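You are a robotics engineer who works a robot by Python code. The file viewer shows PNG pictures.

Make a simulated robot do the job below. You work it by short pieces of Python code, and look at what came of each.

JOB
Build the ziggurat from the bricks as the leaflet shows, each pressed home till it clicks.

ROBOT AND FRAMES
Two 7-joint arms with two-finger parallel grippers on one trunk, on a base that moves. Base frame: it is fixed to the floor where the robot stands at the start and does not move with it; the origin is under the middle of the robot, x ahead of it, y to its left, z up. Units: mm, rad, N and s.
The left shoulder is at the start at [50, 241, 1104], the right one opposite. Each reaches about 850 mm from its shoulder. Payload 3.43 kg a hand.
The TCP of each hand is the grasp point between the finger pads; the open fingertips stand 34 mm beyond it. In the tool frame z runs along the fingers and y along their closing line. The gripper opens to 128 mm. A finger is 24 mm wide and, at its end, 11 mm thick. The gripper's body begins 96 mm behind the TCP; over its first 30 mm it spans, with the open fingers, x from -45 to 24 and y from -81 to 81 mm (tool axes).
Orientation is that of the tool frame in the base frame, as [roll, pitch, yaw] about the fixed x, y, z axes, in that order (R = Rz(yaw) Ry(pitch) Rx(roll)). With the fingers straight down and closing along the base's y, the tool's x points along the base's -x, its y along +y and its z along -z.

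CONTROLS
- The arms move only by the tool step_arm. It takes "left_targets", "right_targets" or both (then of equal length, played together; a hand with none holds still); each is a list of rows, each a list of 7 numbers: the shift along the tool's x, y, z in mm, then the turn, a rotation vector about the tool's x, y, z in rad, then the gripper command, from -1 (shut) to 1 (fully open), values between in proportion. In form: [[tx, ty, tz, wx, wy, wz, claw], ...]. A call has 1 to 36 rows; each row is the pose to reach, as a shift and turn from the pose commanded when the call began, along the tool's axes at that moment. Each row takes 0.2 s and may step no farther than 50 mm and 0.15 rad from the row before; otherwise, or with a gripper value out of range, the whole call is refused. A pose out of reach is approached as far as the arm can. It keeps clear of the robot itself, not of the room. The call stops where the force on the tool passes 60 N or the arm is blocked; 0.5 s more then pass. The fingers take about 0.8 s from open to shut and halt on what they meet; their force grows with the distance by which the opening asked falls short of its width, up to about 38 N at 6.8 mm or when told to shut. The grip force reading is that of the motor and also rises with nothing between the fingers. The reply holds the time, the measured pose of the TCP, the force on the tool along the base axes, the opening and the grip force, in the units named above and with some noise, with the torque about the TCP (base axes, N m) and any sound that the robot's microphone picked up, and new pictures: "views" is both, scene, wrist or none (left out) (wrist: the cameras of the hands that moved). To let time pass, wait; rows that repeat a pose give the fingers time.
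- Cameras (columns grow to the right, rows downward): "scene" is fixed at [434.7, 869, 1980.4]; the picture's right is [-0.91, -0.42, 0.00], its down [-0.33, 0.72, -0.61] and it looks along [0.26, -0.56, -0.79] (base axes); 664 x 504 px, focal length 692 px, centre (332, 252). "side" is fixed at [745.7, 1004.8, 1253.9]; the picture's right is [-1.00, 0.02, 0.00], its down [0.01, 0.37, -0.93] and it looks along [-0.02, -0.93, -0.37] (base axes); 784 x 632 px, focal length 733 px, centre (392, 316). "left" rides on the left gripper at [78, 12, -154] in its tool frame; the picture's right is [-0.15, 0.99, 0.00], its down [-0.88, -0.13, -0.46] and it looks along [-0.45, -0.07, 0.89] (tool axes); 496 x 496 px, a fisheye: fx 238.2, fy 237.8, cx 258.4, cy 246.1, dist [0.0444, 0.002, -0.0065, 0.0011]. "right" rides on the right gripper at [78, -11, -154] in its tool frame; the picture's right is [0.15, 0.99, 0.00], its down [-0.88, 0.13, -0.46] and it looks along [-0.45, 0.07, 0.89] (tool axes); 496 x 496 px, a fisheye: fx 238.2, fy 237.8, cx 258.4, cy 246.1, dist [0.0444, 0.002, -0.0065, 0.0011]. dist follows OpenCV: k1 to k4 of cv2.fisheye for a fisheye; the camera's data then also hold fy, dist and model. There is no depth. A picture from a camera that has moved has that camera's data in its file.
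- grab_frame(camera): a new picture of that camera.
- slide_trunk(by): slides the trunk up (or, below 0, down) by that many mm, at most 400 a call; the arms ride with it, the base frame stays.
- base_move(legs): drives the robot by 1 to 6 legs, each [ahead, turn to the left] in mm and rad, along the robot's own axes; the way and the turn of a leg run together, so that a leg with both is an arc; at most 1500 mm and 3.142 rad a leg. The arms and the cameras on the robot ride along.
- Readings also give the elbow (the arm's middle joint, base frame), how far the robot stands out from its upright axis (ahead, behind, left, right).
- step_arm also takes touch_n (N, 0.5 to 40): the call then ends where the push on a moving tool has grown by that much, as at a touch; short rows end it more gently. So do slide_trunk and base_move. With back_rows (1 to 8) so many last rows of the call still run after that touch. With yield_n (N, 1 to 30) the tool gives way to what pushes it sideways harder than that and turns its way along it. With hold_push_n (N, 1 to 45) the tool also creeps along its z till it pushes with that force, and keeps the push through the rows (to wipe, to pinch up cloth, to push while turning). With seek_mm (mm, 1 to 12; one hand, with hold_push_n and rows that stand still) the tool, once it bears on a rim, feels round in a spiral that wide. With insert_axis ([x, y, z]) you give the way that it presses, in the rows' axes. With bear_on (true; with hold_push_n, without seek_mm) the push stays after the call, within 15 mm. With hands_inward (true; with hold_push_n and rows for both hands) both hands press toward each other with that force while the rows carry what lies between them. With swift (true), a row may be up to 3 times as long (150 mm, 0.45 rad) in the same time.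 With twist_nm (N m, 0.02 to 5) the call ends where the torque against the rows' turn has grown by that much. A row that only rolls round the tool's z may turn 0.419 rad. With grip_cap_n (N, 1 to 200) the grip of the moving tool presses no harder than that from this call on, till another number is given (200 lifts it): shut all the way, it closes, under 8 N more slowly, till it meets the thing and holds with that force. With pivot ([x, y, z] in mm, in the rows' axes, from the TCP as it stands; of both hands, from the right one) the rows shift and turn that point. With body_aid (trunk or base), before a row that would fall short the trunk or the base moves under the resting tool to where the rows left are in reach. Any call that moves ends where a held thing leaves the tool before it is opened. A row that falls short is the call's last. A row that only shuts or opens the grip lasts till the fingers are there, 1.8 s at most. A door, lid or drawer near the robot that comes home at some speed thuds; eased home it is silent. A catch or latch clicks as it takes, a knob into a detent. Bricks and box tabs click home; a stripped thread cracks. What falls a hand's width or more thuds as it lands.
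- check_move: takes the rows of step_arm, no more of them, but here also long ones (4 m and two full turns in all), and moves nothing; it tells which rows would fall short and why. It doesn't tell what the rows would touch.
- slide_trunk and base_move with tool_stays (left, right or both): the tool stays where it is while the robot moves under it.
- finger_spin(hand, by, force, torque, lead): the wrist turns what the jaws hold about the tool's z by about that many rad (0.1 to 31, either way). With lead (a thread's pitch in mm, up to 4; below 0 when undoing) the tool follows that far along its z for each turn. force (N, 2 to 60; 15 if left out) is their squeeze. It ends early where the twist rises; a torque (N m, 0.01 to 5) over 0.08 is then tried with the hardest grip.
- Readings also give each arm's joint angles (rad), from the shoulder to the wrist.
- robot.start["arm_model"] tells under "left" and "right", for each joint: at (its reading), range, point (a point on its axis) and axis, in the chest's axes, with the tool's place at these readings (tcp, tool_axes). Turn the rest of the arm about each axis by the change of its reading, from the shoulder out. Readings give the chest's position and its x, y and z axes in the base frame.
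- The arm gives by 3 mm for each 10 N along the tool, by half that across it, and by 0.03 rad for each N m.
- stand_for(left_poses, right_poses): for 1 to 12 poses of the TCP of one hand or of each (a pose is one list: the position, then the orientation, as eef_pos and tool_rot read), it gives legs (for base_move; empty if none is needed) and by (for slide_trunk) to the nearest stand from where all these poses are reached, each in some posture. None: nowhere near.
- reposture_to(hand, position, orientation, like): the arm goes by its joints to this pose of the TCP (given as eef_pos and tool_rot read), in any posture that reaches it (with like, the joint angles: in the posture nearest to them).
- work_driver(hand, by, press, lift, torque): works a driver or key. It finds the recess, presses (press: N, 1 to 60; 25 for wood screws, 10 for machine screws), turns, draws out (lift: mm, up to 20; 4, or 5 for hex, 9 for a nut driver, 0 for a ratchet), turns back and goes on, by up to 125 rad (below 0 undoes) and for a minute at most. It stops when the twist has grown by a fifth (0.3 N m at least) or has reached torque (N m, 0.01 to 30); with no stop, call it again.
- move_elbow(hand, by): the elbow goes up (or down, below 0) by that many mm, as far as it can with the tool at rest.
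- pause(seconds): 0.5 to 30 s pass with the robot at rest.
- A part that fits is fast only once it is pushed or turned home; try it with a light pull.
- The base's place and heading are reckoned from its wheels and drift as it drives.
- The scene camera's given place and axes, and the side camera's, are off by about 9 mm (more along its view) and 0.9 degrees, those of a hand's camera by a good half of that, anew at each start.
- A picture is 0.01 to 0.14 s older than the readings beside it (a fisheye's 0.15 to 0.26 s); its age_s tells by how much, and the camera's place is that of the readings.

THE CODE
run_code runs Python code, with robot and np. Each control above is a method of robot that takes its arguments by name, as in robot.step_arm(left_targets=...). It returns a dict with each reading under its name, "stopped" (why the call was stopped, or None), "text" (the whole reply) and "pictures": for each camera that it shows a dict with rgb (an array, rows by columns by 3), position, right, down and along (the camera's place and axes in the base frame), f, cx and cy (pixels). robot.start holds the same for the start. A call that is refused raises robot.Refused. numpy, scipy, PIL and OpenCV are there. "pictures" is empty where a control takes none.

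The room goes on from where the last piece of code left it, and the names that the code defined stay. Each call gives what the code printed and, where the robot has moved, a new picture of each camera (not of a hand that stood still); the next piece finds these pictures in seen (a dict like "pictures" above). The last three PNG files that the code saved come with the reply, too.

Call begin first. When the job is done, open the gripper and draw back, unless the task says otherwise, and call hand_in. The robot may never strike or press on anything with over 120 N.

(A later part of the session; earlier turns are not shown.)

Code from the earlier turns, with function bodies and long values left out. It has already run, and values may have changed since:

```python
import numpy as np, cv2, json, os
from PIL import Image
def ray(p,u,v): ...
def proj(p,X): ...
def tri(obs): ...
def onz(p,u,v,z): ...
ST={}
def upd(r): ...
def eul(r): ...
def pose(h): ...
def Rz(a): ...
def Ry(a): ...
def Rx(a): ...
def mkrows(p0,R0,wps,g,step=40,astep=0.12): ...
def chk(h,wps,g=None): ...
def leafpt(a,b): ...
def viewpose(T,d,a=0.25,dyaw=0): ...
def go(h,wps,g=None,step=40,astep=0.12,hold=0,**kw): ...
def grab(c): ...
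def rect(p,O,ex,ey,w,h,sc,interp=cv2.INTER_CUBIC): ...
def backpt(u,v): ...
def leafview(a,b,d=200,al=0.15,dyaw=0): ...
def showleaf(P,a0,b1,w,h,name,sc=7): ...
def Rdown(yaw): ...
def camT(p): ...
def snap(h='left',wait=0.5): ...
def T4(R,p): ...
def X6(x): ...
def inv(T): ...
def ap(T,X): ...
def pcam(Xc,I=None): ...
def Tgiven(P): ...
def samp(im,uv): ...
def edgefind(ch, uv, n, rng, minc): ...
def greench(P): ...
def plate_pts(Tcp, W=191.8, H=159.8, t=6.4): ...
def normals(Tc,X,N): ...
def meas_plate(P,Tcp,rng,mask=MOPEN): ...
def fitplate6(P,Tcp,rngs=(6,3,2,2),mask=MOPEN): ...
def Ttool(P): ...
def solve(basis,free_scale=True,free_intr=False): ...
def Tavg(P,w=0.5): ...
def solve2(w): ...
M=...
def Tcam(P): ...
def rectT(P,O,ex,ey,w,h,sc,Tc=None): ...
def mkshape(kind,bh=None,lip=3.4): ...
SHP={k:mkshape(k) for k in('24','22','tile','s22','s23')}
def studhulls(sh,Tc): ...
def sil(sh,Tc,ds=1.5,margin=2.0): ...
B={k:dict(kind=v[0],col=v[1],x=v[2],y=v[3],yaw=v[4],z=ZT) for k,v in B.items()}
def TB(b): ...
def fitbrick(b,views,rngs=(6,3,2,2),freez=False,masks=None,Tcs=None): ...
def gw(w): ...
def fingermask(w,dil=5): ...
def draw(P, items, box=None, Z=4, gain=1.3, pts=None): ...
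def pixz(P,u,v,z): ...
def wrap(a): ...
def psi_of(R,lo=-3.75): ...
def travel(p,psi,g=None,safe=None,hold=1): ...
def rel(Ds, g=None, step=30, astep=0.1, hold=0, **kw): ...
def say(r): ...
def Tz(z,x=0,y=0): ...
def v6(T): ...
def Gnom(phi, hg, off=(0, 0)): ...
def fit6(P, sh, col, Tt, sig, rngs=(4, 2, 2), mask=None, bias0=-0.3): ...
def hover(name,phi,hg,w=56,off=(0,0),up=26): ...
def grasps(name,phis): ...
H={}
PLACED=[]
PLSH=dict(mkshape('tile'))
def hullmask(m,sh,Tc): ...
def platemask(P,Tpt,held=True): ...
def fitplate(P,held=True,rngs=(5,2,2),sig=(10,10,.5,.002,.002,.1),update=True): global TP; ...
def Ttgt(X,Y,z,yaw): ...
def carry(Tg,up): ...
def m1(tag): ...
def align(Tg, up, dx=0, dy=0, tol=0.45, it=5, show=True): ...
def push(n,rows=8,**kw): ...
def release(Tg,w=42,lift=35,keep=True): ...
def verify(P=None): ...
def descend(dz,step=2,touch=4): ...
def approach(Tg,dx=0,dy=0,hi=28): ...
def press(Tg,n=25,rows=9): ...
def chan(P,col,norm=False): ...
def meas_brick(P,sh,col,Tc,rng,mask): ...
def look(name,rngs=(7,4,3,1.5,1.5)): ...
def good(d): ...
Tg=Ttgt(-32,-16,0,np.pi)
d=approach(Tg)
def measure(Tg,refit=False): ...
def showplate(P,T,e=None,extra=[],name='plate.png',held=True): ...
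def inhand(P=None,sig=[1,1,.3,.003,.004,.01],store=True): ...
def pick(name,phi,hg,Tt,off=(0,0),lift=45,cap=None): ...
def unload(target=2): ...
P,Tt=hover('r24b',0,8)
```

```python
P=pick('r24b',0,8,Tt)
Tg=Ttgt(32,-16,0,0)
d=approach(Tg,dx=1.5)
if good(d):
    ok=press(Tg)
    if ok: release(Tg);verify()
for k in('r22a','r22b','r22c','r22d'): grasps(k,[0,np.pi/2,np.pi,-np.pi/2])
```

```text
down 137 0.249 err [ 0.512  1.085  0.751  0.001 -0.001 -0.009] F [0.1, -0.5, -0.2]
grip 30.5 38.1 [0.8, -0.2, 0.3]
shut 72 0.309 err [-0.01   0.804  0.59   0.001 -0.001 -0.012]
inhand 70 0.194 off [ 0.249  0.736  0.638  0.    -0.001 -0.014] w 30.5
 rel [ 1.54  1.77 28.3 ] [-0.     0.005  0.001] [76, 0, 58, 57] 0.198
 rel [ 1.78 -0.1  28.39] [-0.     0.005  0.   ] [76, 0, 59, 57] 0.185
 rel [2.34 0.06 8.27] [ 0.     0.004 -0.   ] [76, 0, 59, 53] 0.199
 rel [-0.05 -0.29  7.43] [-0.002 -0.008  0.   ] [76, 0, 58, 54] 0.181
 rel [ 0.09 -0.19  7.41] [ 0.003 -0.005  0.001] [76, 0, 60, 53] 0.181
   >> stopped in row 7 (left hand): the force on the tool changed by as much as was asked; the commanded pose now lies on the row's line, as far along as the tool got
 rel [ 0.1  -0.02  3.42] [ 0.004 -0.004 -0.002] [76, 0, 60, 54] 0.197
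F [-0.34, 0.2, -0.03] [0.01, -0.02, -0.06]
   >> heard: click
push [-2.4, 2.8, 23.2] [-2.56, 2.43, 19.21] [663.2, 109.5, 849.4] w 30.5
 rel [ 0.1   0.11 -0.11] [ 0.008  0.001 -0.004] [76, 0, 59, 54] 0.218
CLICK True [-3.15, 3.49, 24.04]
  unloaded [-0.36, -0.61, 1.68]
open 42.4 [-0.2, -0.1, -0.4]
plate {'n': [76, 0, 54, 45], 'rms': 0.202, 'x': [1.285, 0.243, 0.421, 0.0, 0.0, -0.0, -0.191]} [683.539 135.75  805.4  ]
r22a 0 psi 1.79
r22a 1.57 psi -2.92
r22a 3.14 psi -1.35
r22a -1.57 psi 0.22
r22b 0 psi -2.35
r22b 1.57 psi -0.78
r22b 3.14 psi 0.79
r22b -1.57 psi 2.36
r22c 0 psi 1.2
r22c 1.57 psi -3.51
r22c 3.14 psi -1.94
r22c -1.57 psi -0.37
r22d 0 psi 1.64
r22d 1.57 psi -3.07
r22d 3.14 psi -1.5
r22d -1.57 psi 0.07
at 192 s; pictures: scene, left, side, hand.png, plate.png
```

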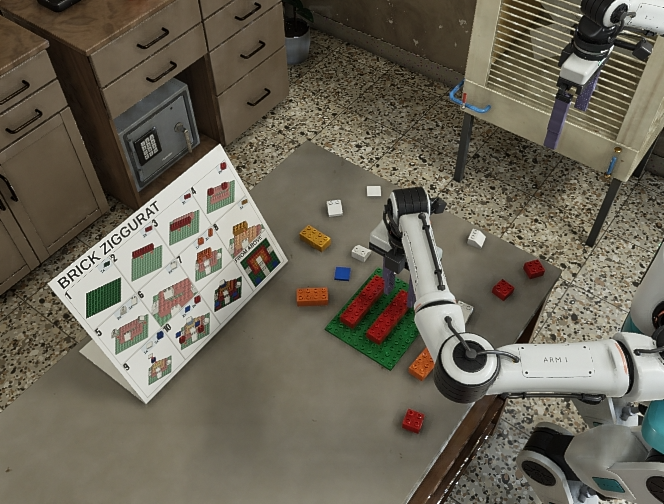

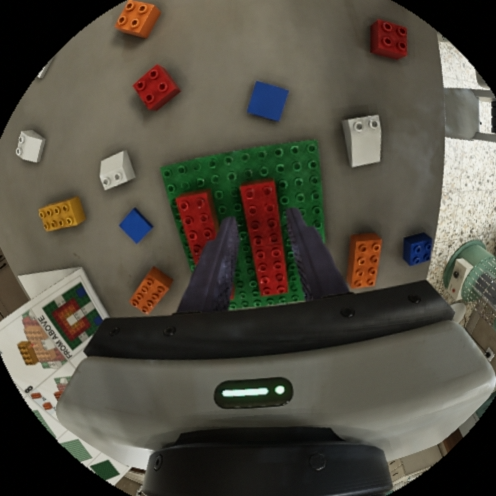

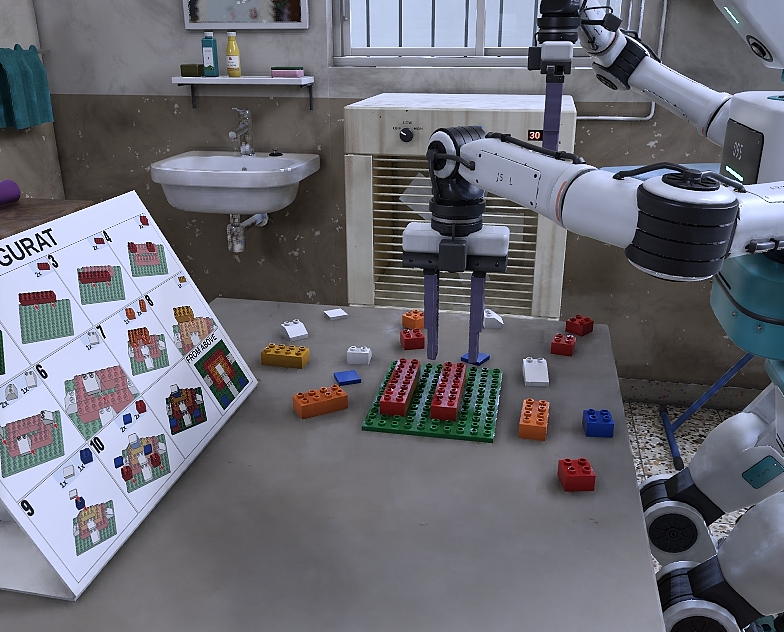

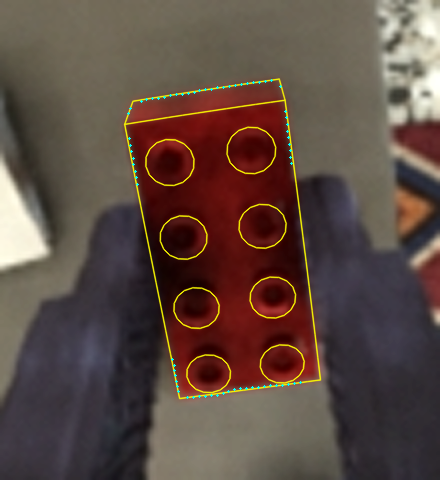

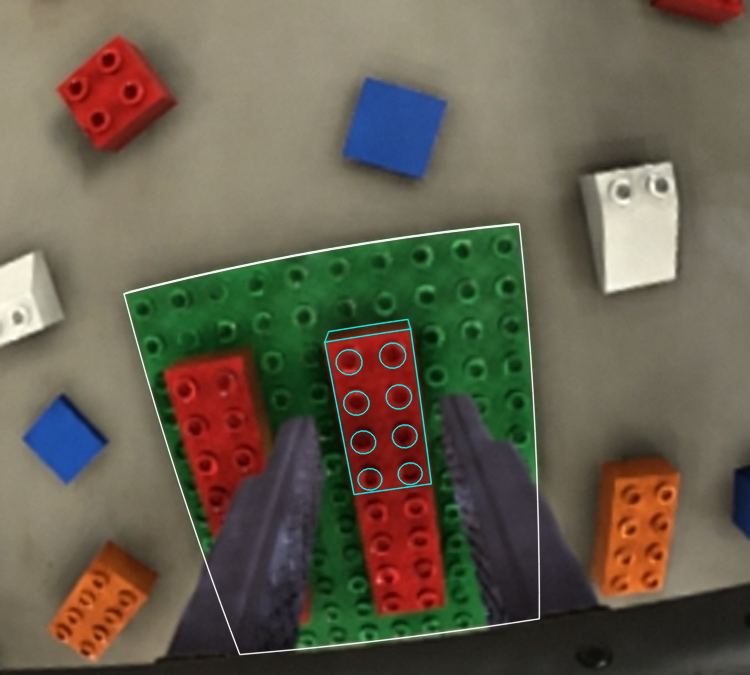

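```python
p,R=pose('right');print(chk('right',[(p+np.array([-90,-130,20]),R)]))
go('right',[(p+np.array([-90,-130,20]),R)])
def pick(name,phi,hg,Tt,off=(0,0),lift=45,cap=None):
    b=B[name];sh=SHP[b['kind']];G=Gnom(phi,hg,off);D=Tt@G@X6(np.array([0,-.7,0,0,0,.01]))
    rel([D@Tz(-12),D],step=12,hold=1)
    P=snap(wait=0);T1,info,e=fit6(P,sh,b['col'],inv(Tavg(P))@TB(b),[3,3,.4,.002,.002,.1]);print('down',info['n'],info['rms'],'err',v6(T1@G),'F',ST['left_force'])
    kw={} if cap is None else dict(grip_cap_n=cap)
    r=rel([np.eye(4)],g=-1,hold=2,**kw);print('grip',ST['left_gripper_width'],ST['left_gripper_force'],ST['left_force'])
    P=snap(wait=0);a=v6(T1@G);c=v6(inv(Tavg(P))@TB(b)@G)
    c=np.array([a[0],.75,(a[2]+c[2])/2,0,(a[4]+c[4])/2,-.013])
    rel([Tz(-10),Tz(-lift)],step=15,hold=1)
    H.update(name=name,T=X6(c)@inv(G),G=G,phi=phi,hg=hg,sh=sh,col=b['col'])
    along=abs(np.cos(phi))>.7
    return inhand(sig=[1,.2,.3,.003,.004,.006] if along else [.2,1,.3,.004,.003,.006])
P,Tt=hover('r22b',np.pi,8)
```

```text
every row is in reach
look r22b {'n': 81, 'rms': 0.145, 'med': 0.106, 'x': [2.009, 7.508, 0.015, -0.0, -0.0, -0.014, -0.2]}
at 197 s; pictures: scene, right, left, side, look.png
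```

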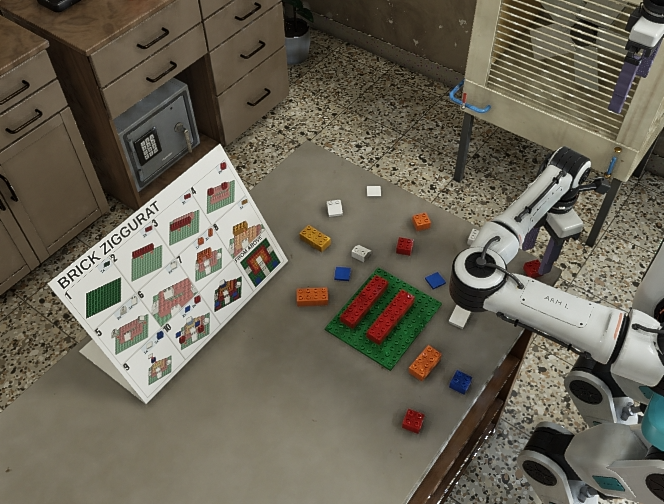

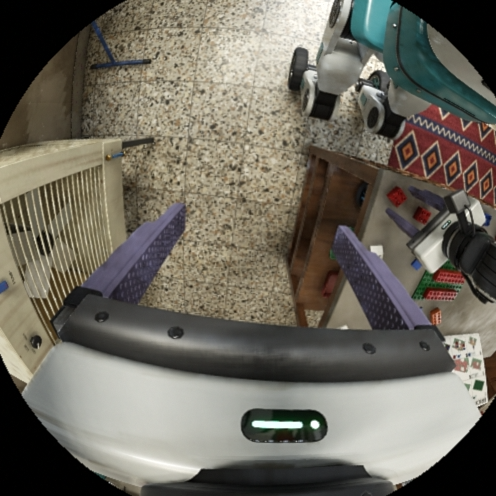

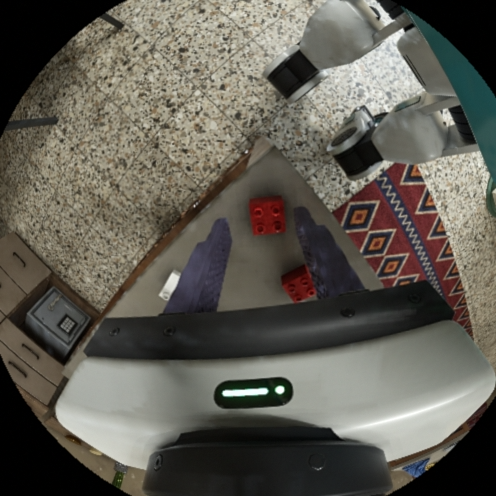

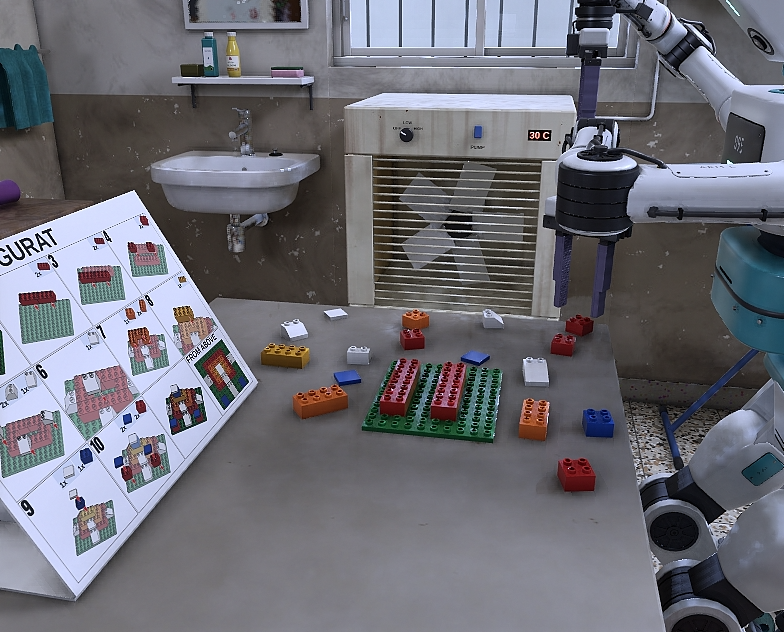

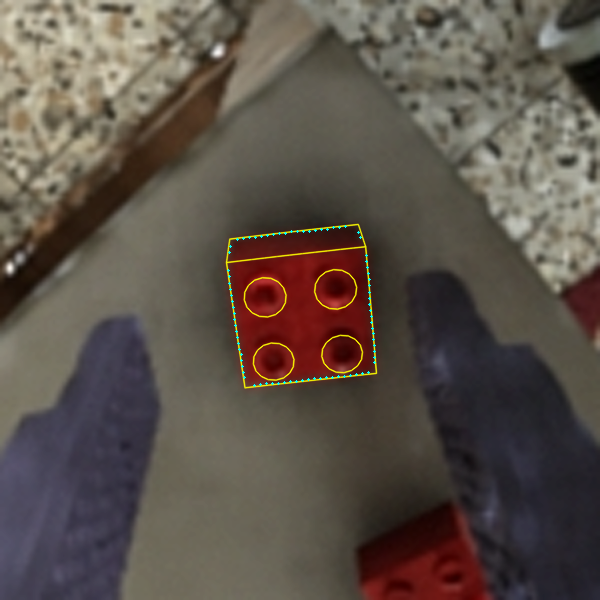

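```python
for k,b in B.items():
    if not b.get('placed') and k!='r22b':
        q=Rz(-.021)@np.array([b['x']-683,b['y']-138,0]);b['x'],b['y']=q[0]+683,q[1]+138
P=pick('r22b',np.pi,8,Tt)
Tg=Ttgt(-48,16,0,np.pi/2)
carry(Tg,28)
T,d,w=align(Tg,22,tol=.3,it=6)
r=descend(d[2]-7,step=1,touch=3)
T,d,w=measure(Tg);print(ST['left_mean force'],ST['left_torque']);showplate(H['P'],T,H['e'])
```

```text
down 93 0.174 err [-0.428  1.566 -0.973 -0.005 -0.007 -0.012] F [0.3, 0.8, 0.3]
grip 30.2 37.5 [0.1, 0.0, -0.3]
inhand 46 0.127 off [ 0.636  0.761 -0.974 -0.    -0.007 -0.012] w 30.2
 rel [-1.16 -3.47 28.02] [0.009 0.003 0.007] [76, 52, 9, 92] 0.236
 rel [ 0.06  0.7  21.62] [ 0.002 -0.003 -0.002] [0, 54, 8, 92] 0.214
 rel [ 0.45  0.23 21.65] [ 0.002 -0.003 -0.002] [0, 55, 11, 92] 0.24
 rel [ 0.6   0.29 21.86] [ 0.002 -0.003 -0.002] [0, 55, 6, 92] 0.171
 rel [-0.27 -0.28 21.95] [ 0.001 -0.004 -0.002] [0, 54, 9, 92] 0.196
 rel [-0.33 -0.41 22.09] [-0.002  0.     0.004] [0, 53, 12, 92] 0.242
   >> stopped in row 6 (left hand): the force on the tool changed by as much as was asked; the commanded pose now lies on the row's line, as far along as the tool got
 rel [ 0.19  0.92 19.34] [-0.002  0.001  0.004] [0, 55, 12, 92] 0.201
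[-0.05, -0.14, 0.11] [-0.02, -0.02, 0.0]
at 213 s; pictures: scene, left, side, hand.png, plate.png
```

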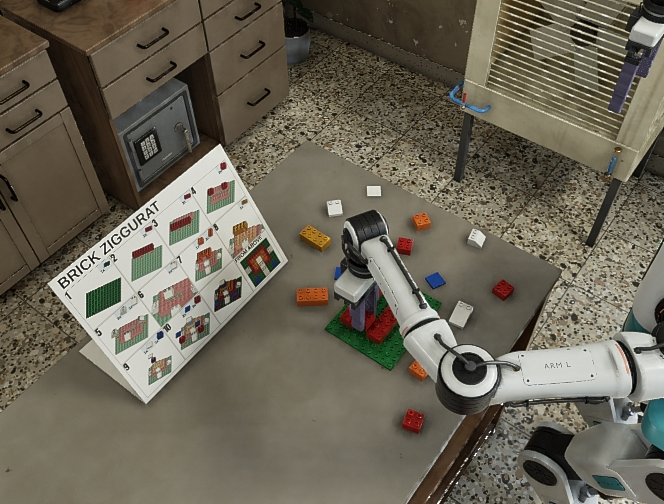

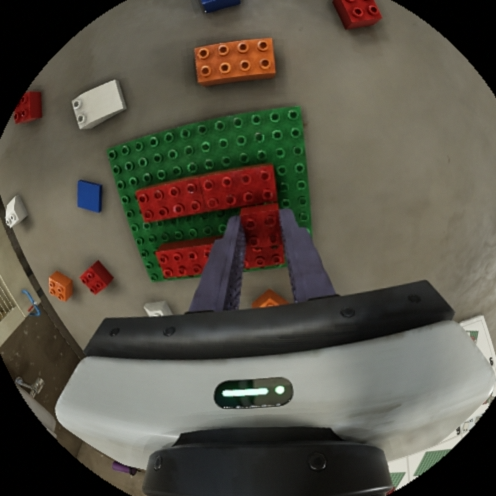

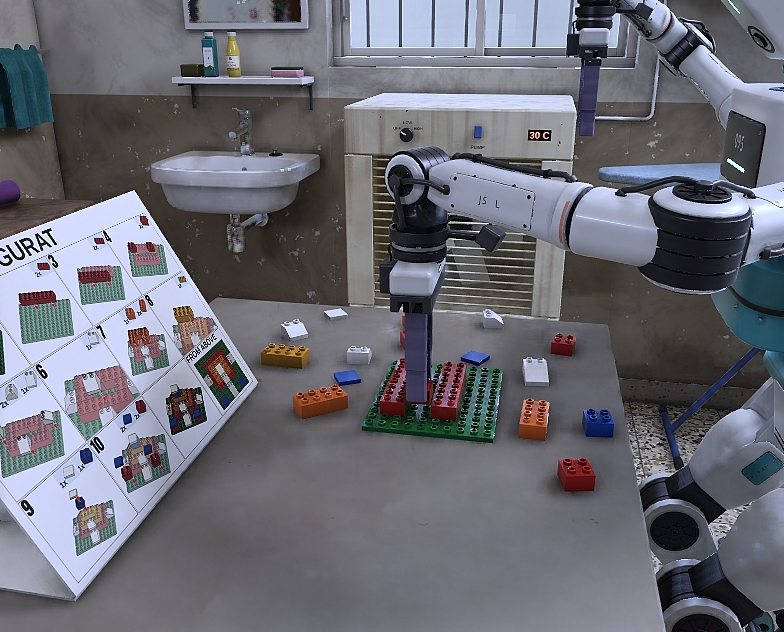

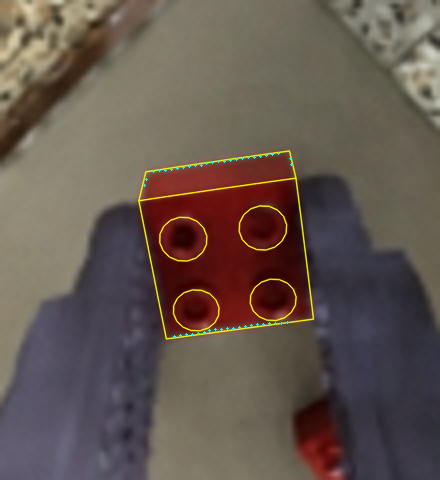

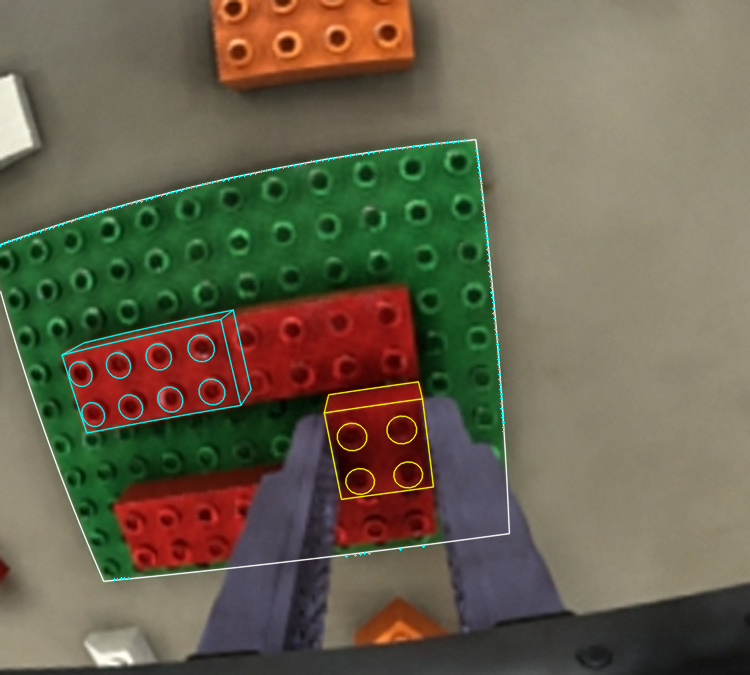

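```python
def shiftP(T,dx,dy,dz=0,**kw):
    v=T[:3,:3]@np.array([dx,dy,dz]);return rel([Tz(v[2],v[0],v[1])],**kw)
def slot(Tg,top=19.2,n=10):
    T,d,w=measure(Tg)
    for i in range(n):
        if d[2]<top-1.5: return True
        if abs(d[1])>.25 or abs(d[0])>.8:
            shiftP(T,-d[0]*.5,-d[1]*.7,0,hold=1)
        else:
            descend(4,step=.5,touch=3)
        T,d,w=measure(Tg)
    return d[2]<top-1.5
ins=slot(Tg);print(ins,ST['left_mean force'],ST['left_torque'])
```

```text
rel [ 0.26  0.96 19.39] [-0.002  0.001  0.003] [0, 55, 10, 92] 0.173
 rel [-0.1  -0.43 19.05] [-0.002  0.     0.004] [0, 54, 5, 92] 0.173
 rel [ 0.01 -0.39 19.08] [-0.002  0.     0.003] [0, 54, 6, 92] 0.179
 rel [-0.06 -0.41 19.02] [-0.002  0.     0.004] [0, 54, 6, 92] 0.176
 rel [ 0.44  0.54 19.51] [-0.002  0.001  0.003] [0, 54, 10, 92] 0.224
 rel [-0.46 -0.04 19.38] [-0.002  0.001  0.004] [0, 53, 8, 92] 0.243
 rel [-0.24  0.16 15.49] [-0.002  0.001  0.003] [0, 53, 6, 92] 0.216
True [-0.17, -0.32, -0.4] [0.0, 0.01, 0.02]
at 221 s; pictures: scene, left, side
```

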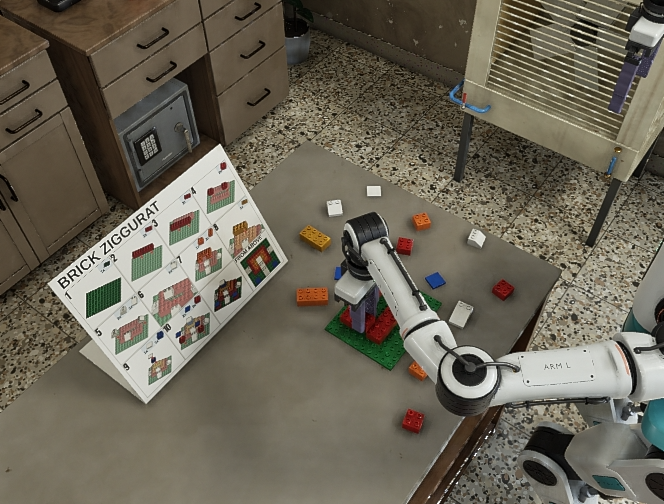

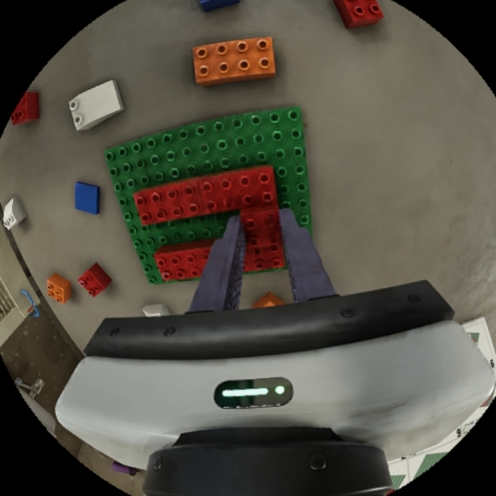

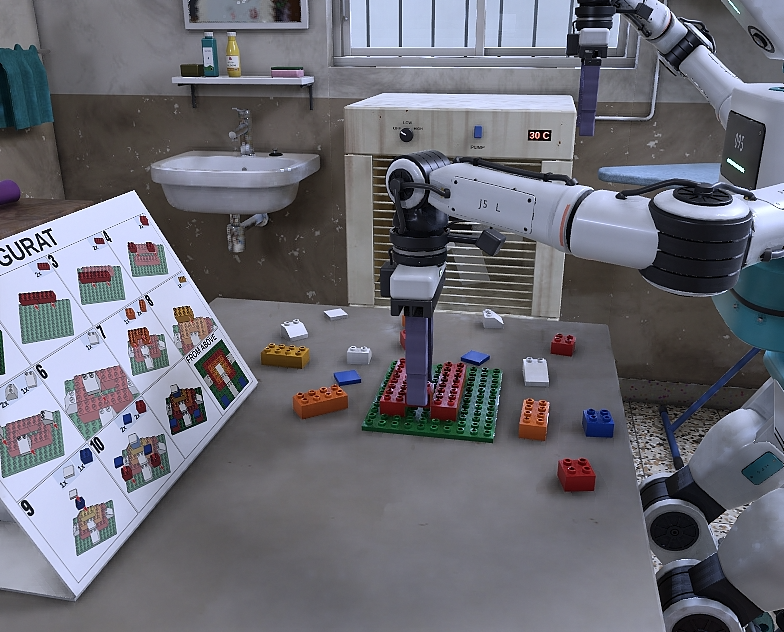

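```python
def finish_slot(Tg):
    T,d,w=measure(Tg)
    r=descend(d[2]-7,step=1.5,touch=4)
    T,d,w=measure(Tg)
    for i in range(3):
        if abs(d[0])<.5: break
        shiftP(T,-d[0]*.6,0,0,hold=1);T,d,w=measure(Tg)
    r=descend(d[2]+1,step=1,touch=3)
    T,d,w=measure(Tg);print(ST['left_mean force'])
    return d
d=finish_slot(Tg)
if good(d):
    ok=press(Tg)
    if ok:
        release(Tg);verify()
        P,Tt=hover('r22c',-np.pi/2,8)
```

```text
rel [-0.33  0.07 15.22] [-0.002  0.001  0.003] [0, 53, 13, 92] 0.275
 rel [-0.09  0.12  7.12] [-0.002  0.001  0.003] [0, 54, 5, 92] 0.134
   >> stopped in row 7 (left hand): the force on the tool changed by as much as was asked; the commanded pose now lies on the row's line, as far along as the tool got
 rel [0.22 0.08 4.44] [-0.001  0.001  0.002] [0, 54, 0, 92] 0.133
[-0.42, -0.44, -0.07]
   >> heard: click
push [-3.3, 3.2, 23.9] [-2.21, 2.56, 19.01] [709.5, 179.8, 848.1] w 30.2
 rel [0.09 0.02 0.13] [ 0.002 -0.003  0.002] [0, 54, 0, 92] 0.133
CLICK True [-3.57, 3.82, 23.66]
  unloaded [-0.8, 0.34, 2.71]
open 42.4 [0.2, 0.6, 0.4]
plate {'n': [76, 54, 16, 92], 'rms': 0.243, 'x': [1.214, 0.467, 0.599, 0.001, -0.0, 0.001, -0.17]} [685.579 135.197 805.4  ]
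look r22c {'n': 80, 'rms': 0.182, 'med': 0.124, 'x': [-0.5, 2.185, -0.003, 0.0, 0.0, 0.005, -0.26]}
at 238 s; pictures: scene, left, side, plate.png, look.png
```

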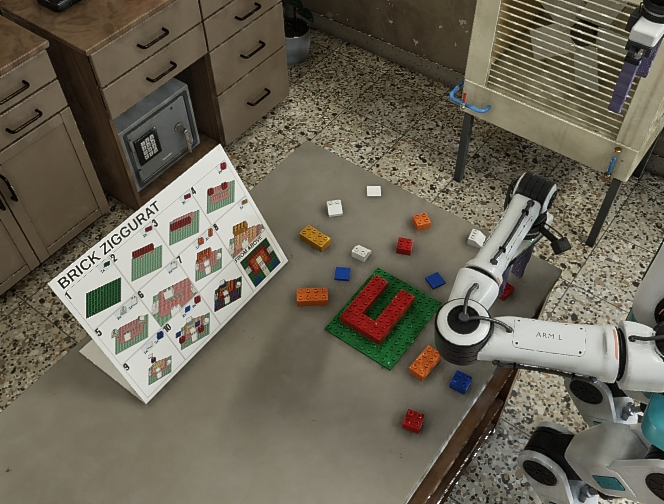

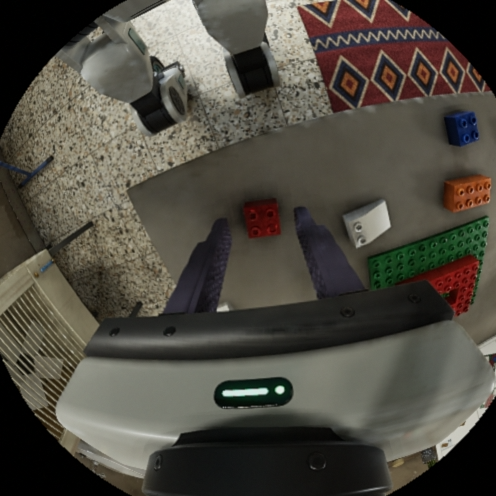

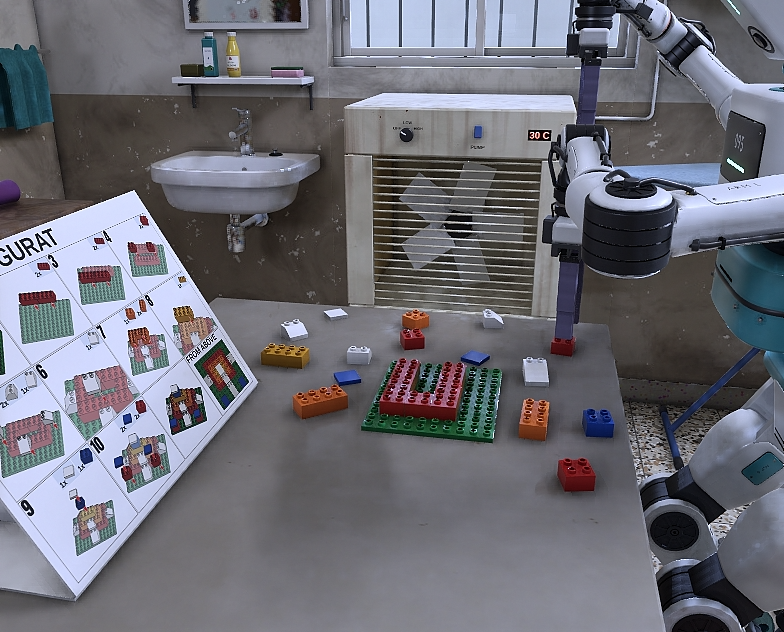

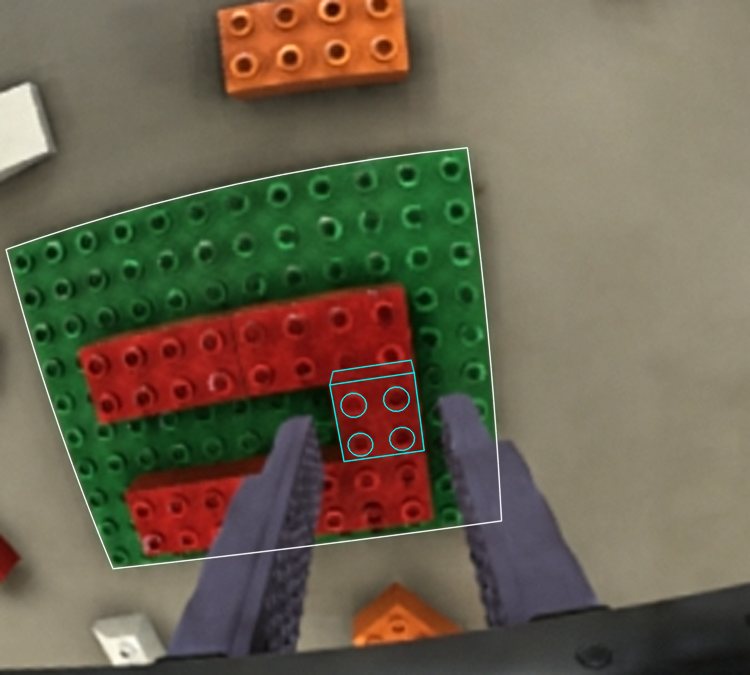

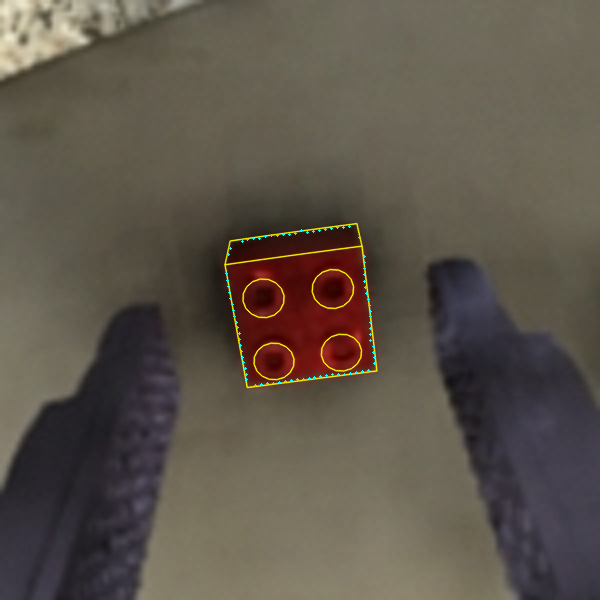

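```python
P=pick('r22c',-np.pi/2,8,Tt)
Tg=Ttgt(48,16,0,0)
carry(Tg,28)
T,d,w=align(Tg,21,tol=.4,it=4)
if slot(Tg,n=14):
    d=finish_slot(Tg)
    if good(d):
        ok=press(Tg)
        if ok:
            release(Tg);verify()
for k in('w23','wsB','wsC','wsA'): grasps(k,[np.pi/2,-np.pi/2])
```

```text
down 85 0.245 err [ 2.671  0.414 -1.331 -0.003 -0.001 -0.025] F [-0.2, -0.1, 0.3]
grip 30.4 38.5 [1.0, -0.1, -0.6]
inhand 49 0.174 off [ 1.636  0.819 -1.399 -0.    -0.001 -0.011] w 30.4
 rel [ 2.81  2.4  28.42] [ 0.006  0.009 -0.001] [53, 76, 27, 92] 0.264
 rel [-0.09  0.02 21.14] [-0.003 -0.003 -0.001] [52, 76, 22, 92] 0.255
 rel [-0.07  0.17 21.3 ] [-0.003 -0.003 -0.001] [53, 76, 15, 92] 0.235
 rel [-0.1  -0.01 16.63] [-0.003 -0.003 -0.001] [51, 76, 11, 92] 0.197
 rel [-0.12  0.08 16.74] [-0.003 -0.003 -0.001] [51, 76, 12, 92] 0.218
 rel [-0.67 -0.12  7.93] [-0.003 -0.003 -0.002] [50, 76, 9, 92] 0.221
 rel [ 0.72 -0.29  7.53] [-0.003 -0.003 -0.002] [49, 76, 9, 92] 0.21
 rel [-0.69 -0.09  7.6 ] [-0.003 -0.003 -0.002] [50, 76, 8, 92] 0.209
 rel [ 0.79 -0.38  7.73] [-0.003 -0.003 -0.002] [49, 76, 10, 92] 0.217
   >> stopped in row 7 (left hand): the force on the tool changed by as much as was asked; the commanded pose now lies on the row's line, as far along as the tool got
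 rel [ 0.18 -0.07  3.3 ] [-0.002 -0.003 -0.001] [49, 76, 0, 92] 0.2
[0.39, 0.09, -0.14]
   >> heard: click
push [-3.2, 4.1, 24.1] [-2.21, 2.81, 19.26] [692.5, 85.8, 846.9] w 30.4
 rel [ 0.22 -0.04  0.01] [-0.    -0.003 -0.   ] [48, 76, 0, 92] 0.223
CLICK True [-2.91, 3.44, 24.65]
  unloaded [-0.75, 0.56, 3.04]
open 42.4 [0.3, 0.6, -0.6]
plate {'n': [47, 76, 21, 92], 'rms': 0.249, 'x': [1.253, 1.621, 0.221, 0.001, -0.0, -0.0, -0.214]} [684.557 136.09  805.4  ]
w23 1.57 psi 1.55
w23 -1.57 psi -1.59
wsB 1.57 psi -1.65
wsB -1.57 psi 1.49
wsC 1.57 psi -3.17
wsC -1.57 psi -0.02
wsA 1.57 psi 2.19
wsA -1.57 psi -0.95
at 265 s; pictures: scene, left, side, hand.png, plate.png
```

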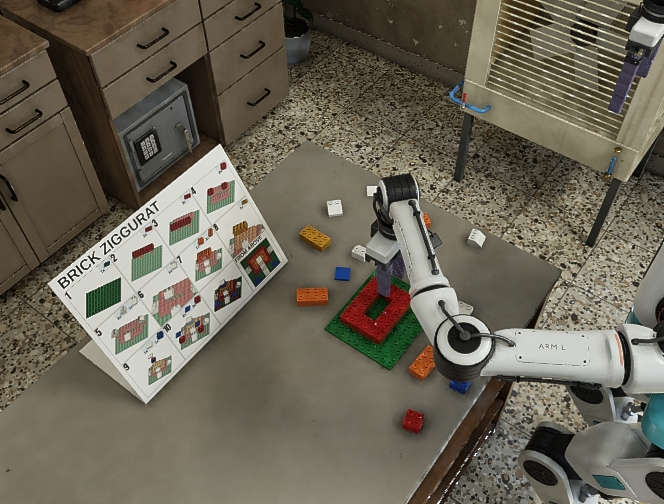

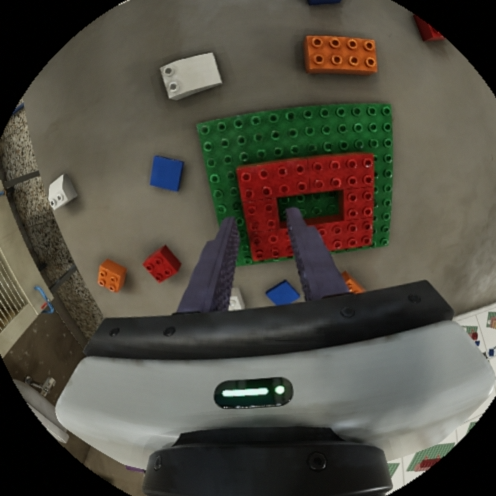

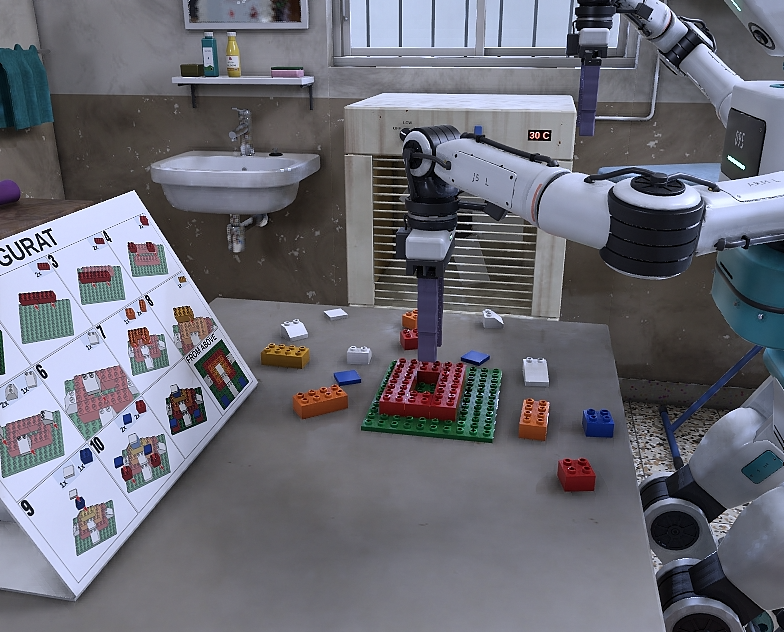

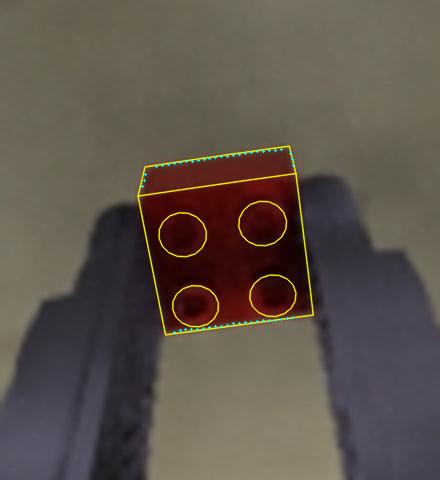

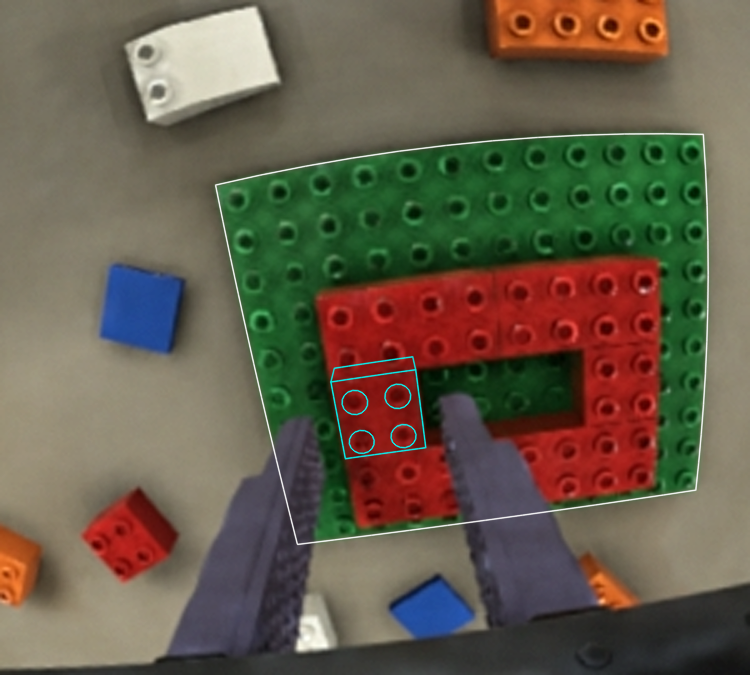

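```python
P,Tt=hover('w23',-np.pi/2,7.5,off=(0,3))
```

```text
look w23 {'n': 102, 'rms': 0.371, 'med': 0.314, 'x': [-3.505, 1.009, -0.047, 0.0, -0.0, -0.041, -0.148]}
at 268 s; pictures: scene, left, side, look.png
```

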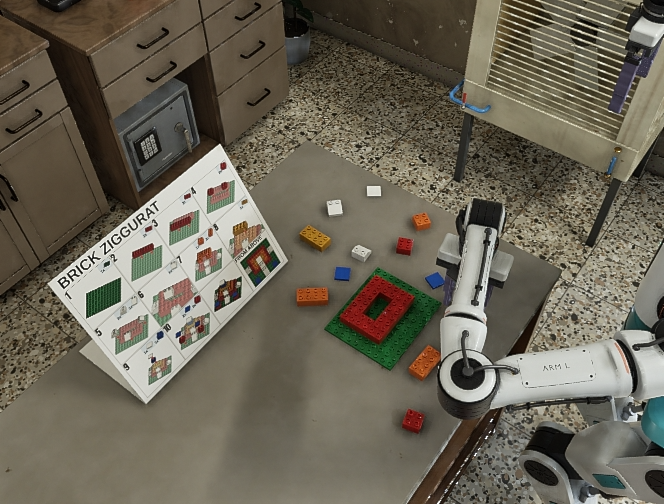

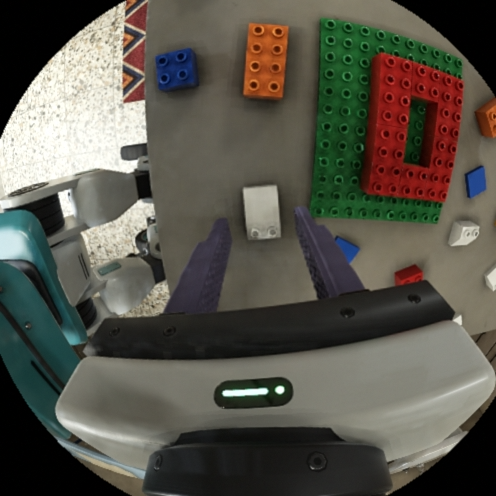

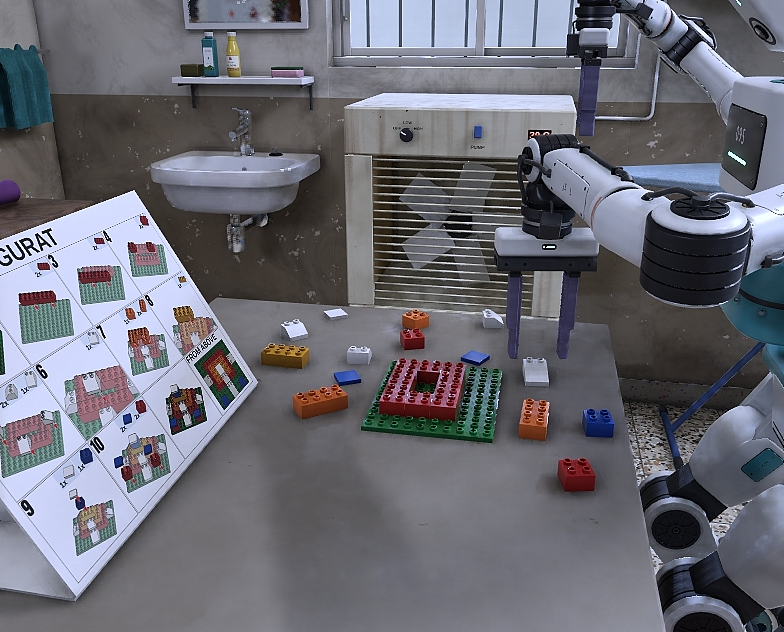

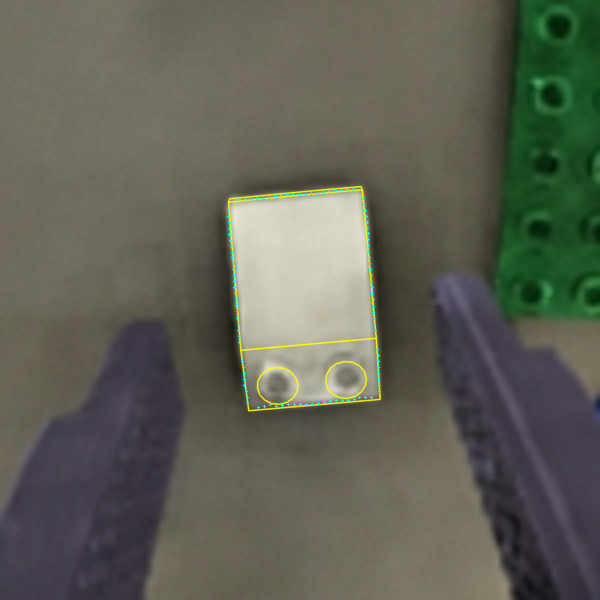

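```python
P=pick('w23',-np.pi/2,7.5,Tt,off=(0,3))
Image.fromarray(np.hstack([draw(P,[],box=(220,175,80,90),Z=7,gain=1.1),draw(P,[(H['sh'],inv(M)@H['T'],(255,255,0))],box=(220,175,80,90),Z=7,gain=1.1)])).save('hand.png')
print(H['info'])
```

```text
down 114 0.433 err [ 0.085  0.71   0.075 -0.002 -0.004 -0.007] F [0.4, -0.7, -0.3]
grip 30.5 37.7 [0.6, -0.3, 0.8]
inhand 57 0.245 off [ 0.435  0.708  0.069 -0.    -0.003 -0.014] w 30.5
{'n': 57, 'rms': 0.245, 'med': 0.133, 'x': [0.038, -0.355, 0.039, -0.0, 0.0, 0.001, -0.053]}
at 272 s; pictures: scene, left, side, hand.png
```

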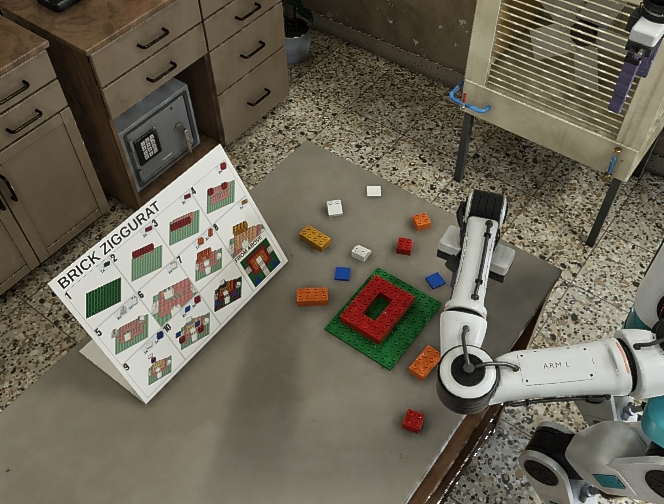

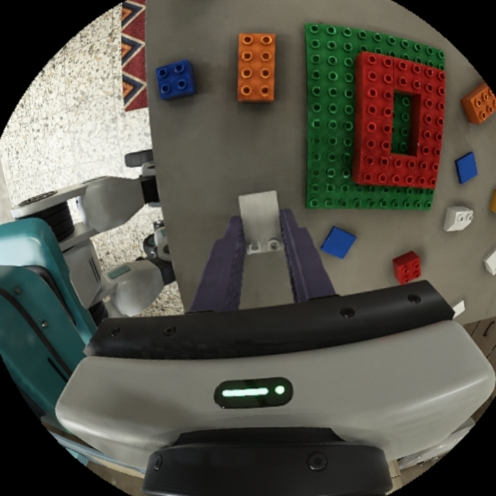

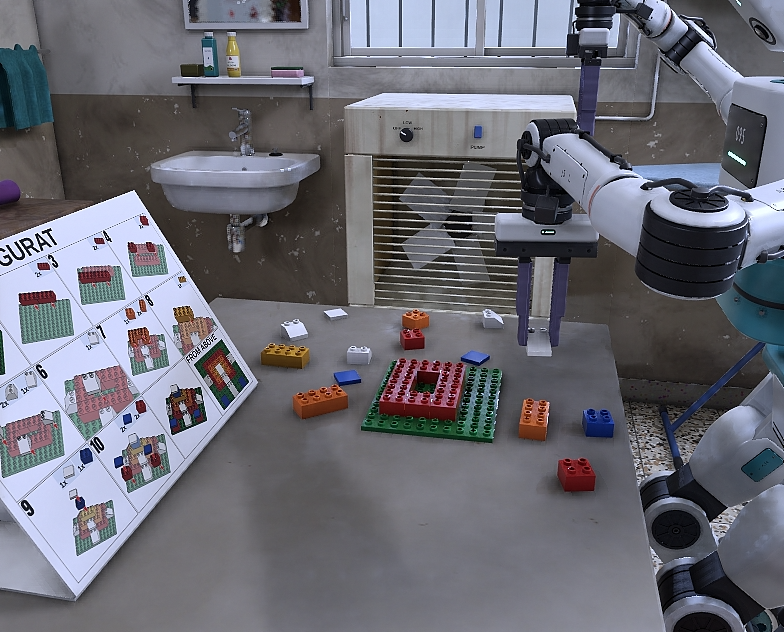

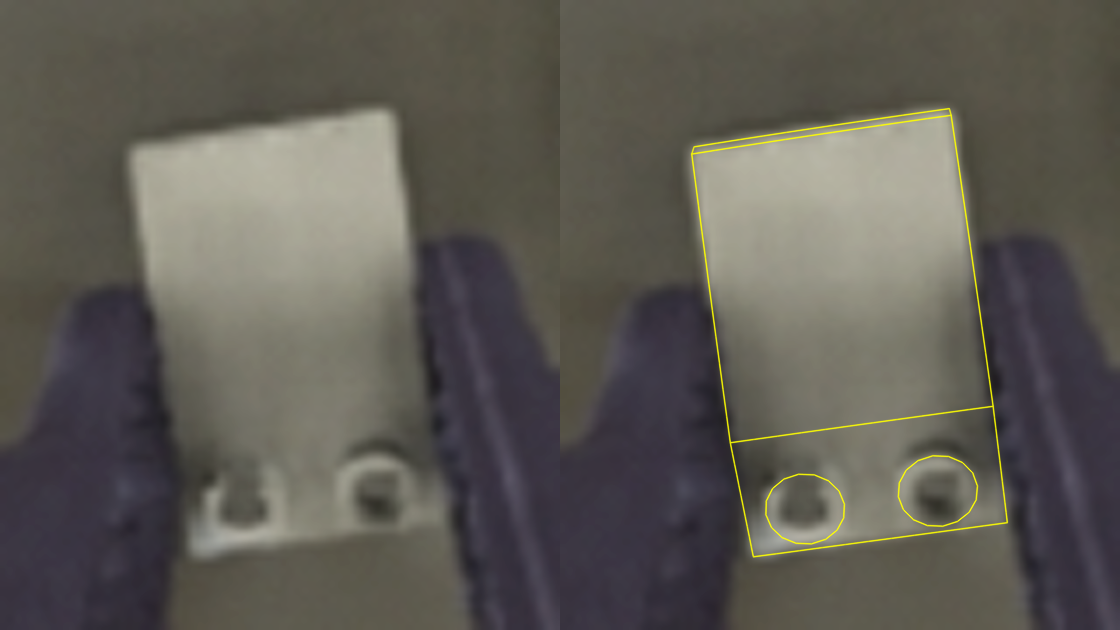

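```python
Tg=Ttgt(0,-56,0,0)
d=approach(Tg,dy=-1.5)
if good(d):
    ok=press(Tg)
    if ok:
        release(Tg);verify()
        P,Tt=hover('wsC',-np.pi/2,7.5)
```

```text
rel [ 0.82 -2.68 26.68] [ 0.001 -0.001  0.002] [40, 67, 0, 92] 0.301
 rel [-0.31 -1.43 28.34] [ 0.001 -0.002  0.   ] [41, 69, 0, 92] 0.28
 rel [-0.04 -1.48  7.86] [ 0.001 -0.002  0.001] [42, 60, 0, 72] 0.226
 rel [ 0.25 -0.39  6.98] [ 0.001 -0.001  0.   ] [42, 60, 0, 76] 0.299
   >> stopped in row 7 (left hand): the force on the tool changed by as much as was asked; the commanded pose now lies on the row's line, as far along as the tool got
 rel [ 0.05 -0.85  3.06] [ 0.002 -0.001 -0.001] [42, 58, 0, 72] 0.273
F [-0.11, 0.21, 0.43] [-0.02, -0.01, 0.0]
   >> heard: click
push [-4.0, 4.1, 25.6] [-2.71, 3.1, 19.95] [633.1, 145.7, 847.5] w 30.5
 rel [ 0.1  -0.67 -0.58] [ 0.004 -0.002  0.001] [42, 57, 0, 72] 0.23
CLICK True [-4.03, 4.07, 26.43]
  unloaded [-0.68, 0.93, 2.71]
open 42.6 [-0.1, 0.0, 0.3]
plate {'n': [37, 55, 0, 72], 'rms': 0.235, 'x': [0.423, 1.081, 1.144, -0.0, -0.0, 0.001, -0.111]} [687.403 137.002 805.4  ]
look wsC {'n': 79, 'rms': 0.469, 'med': 0.352, 'x': [-5.981, 1.92, -0.008, 0.0, -0.0, 0.038, -0.245]}
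at 294 s; pictures: scene, left, side, plate.png, look.png
```

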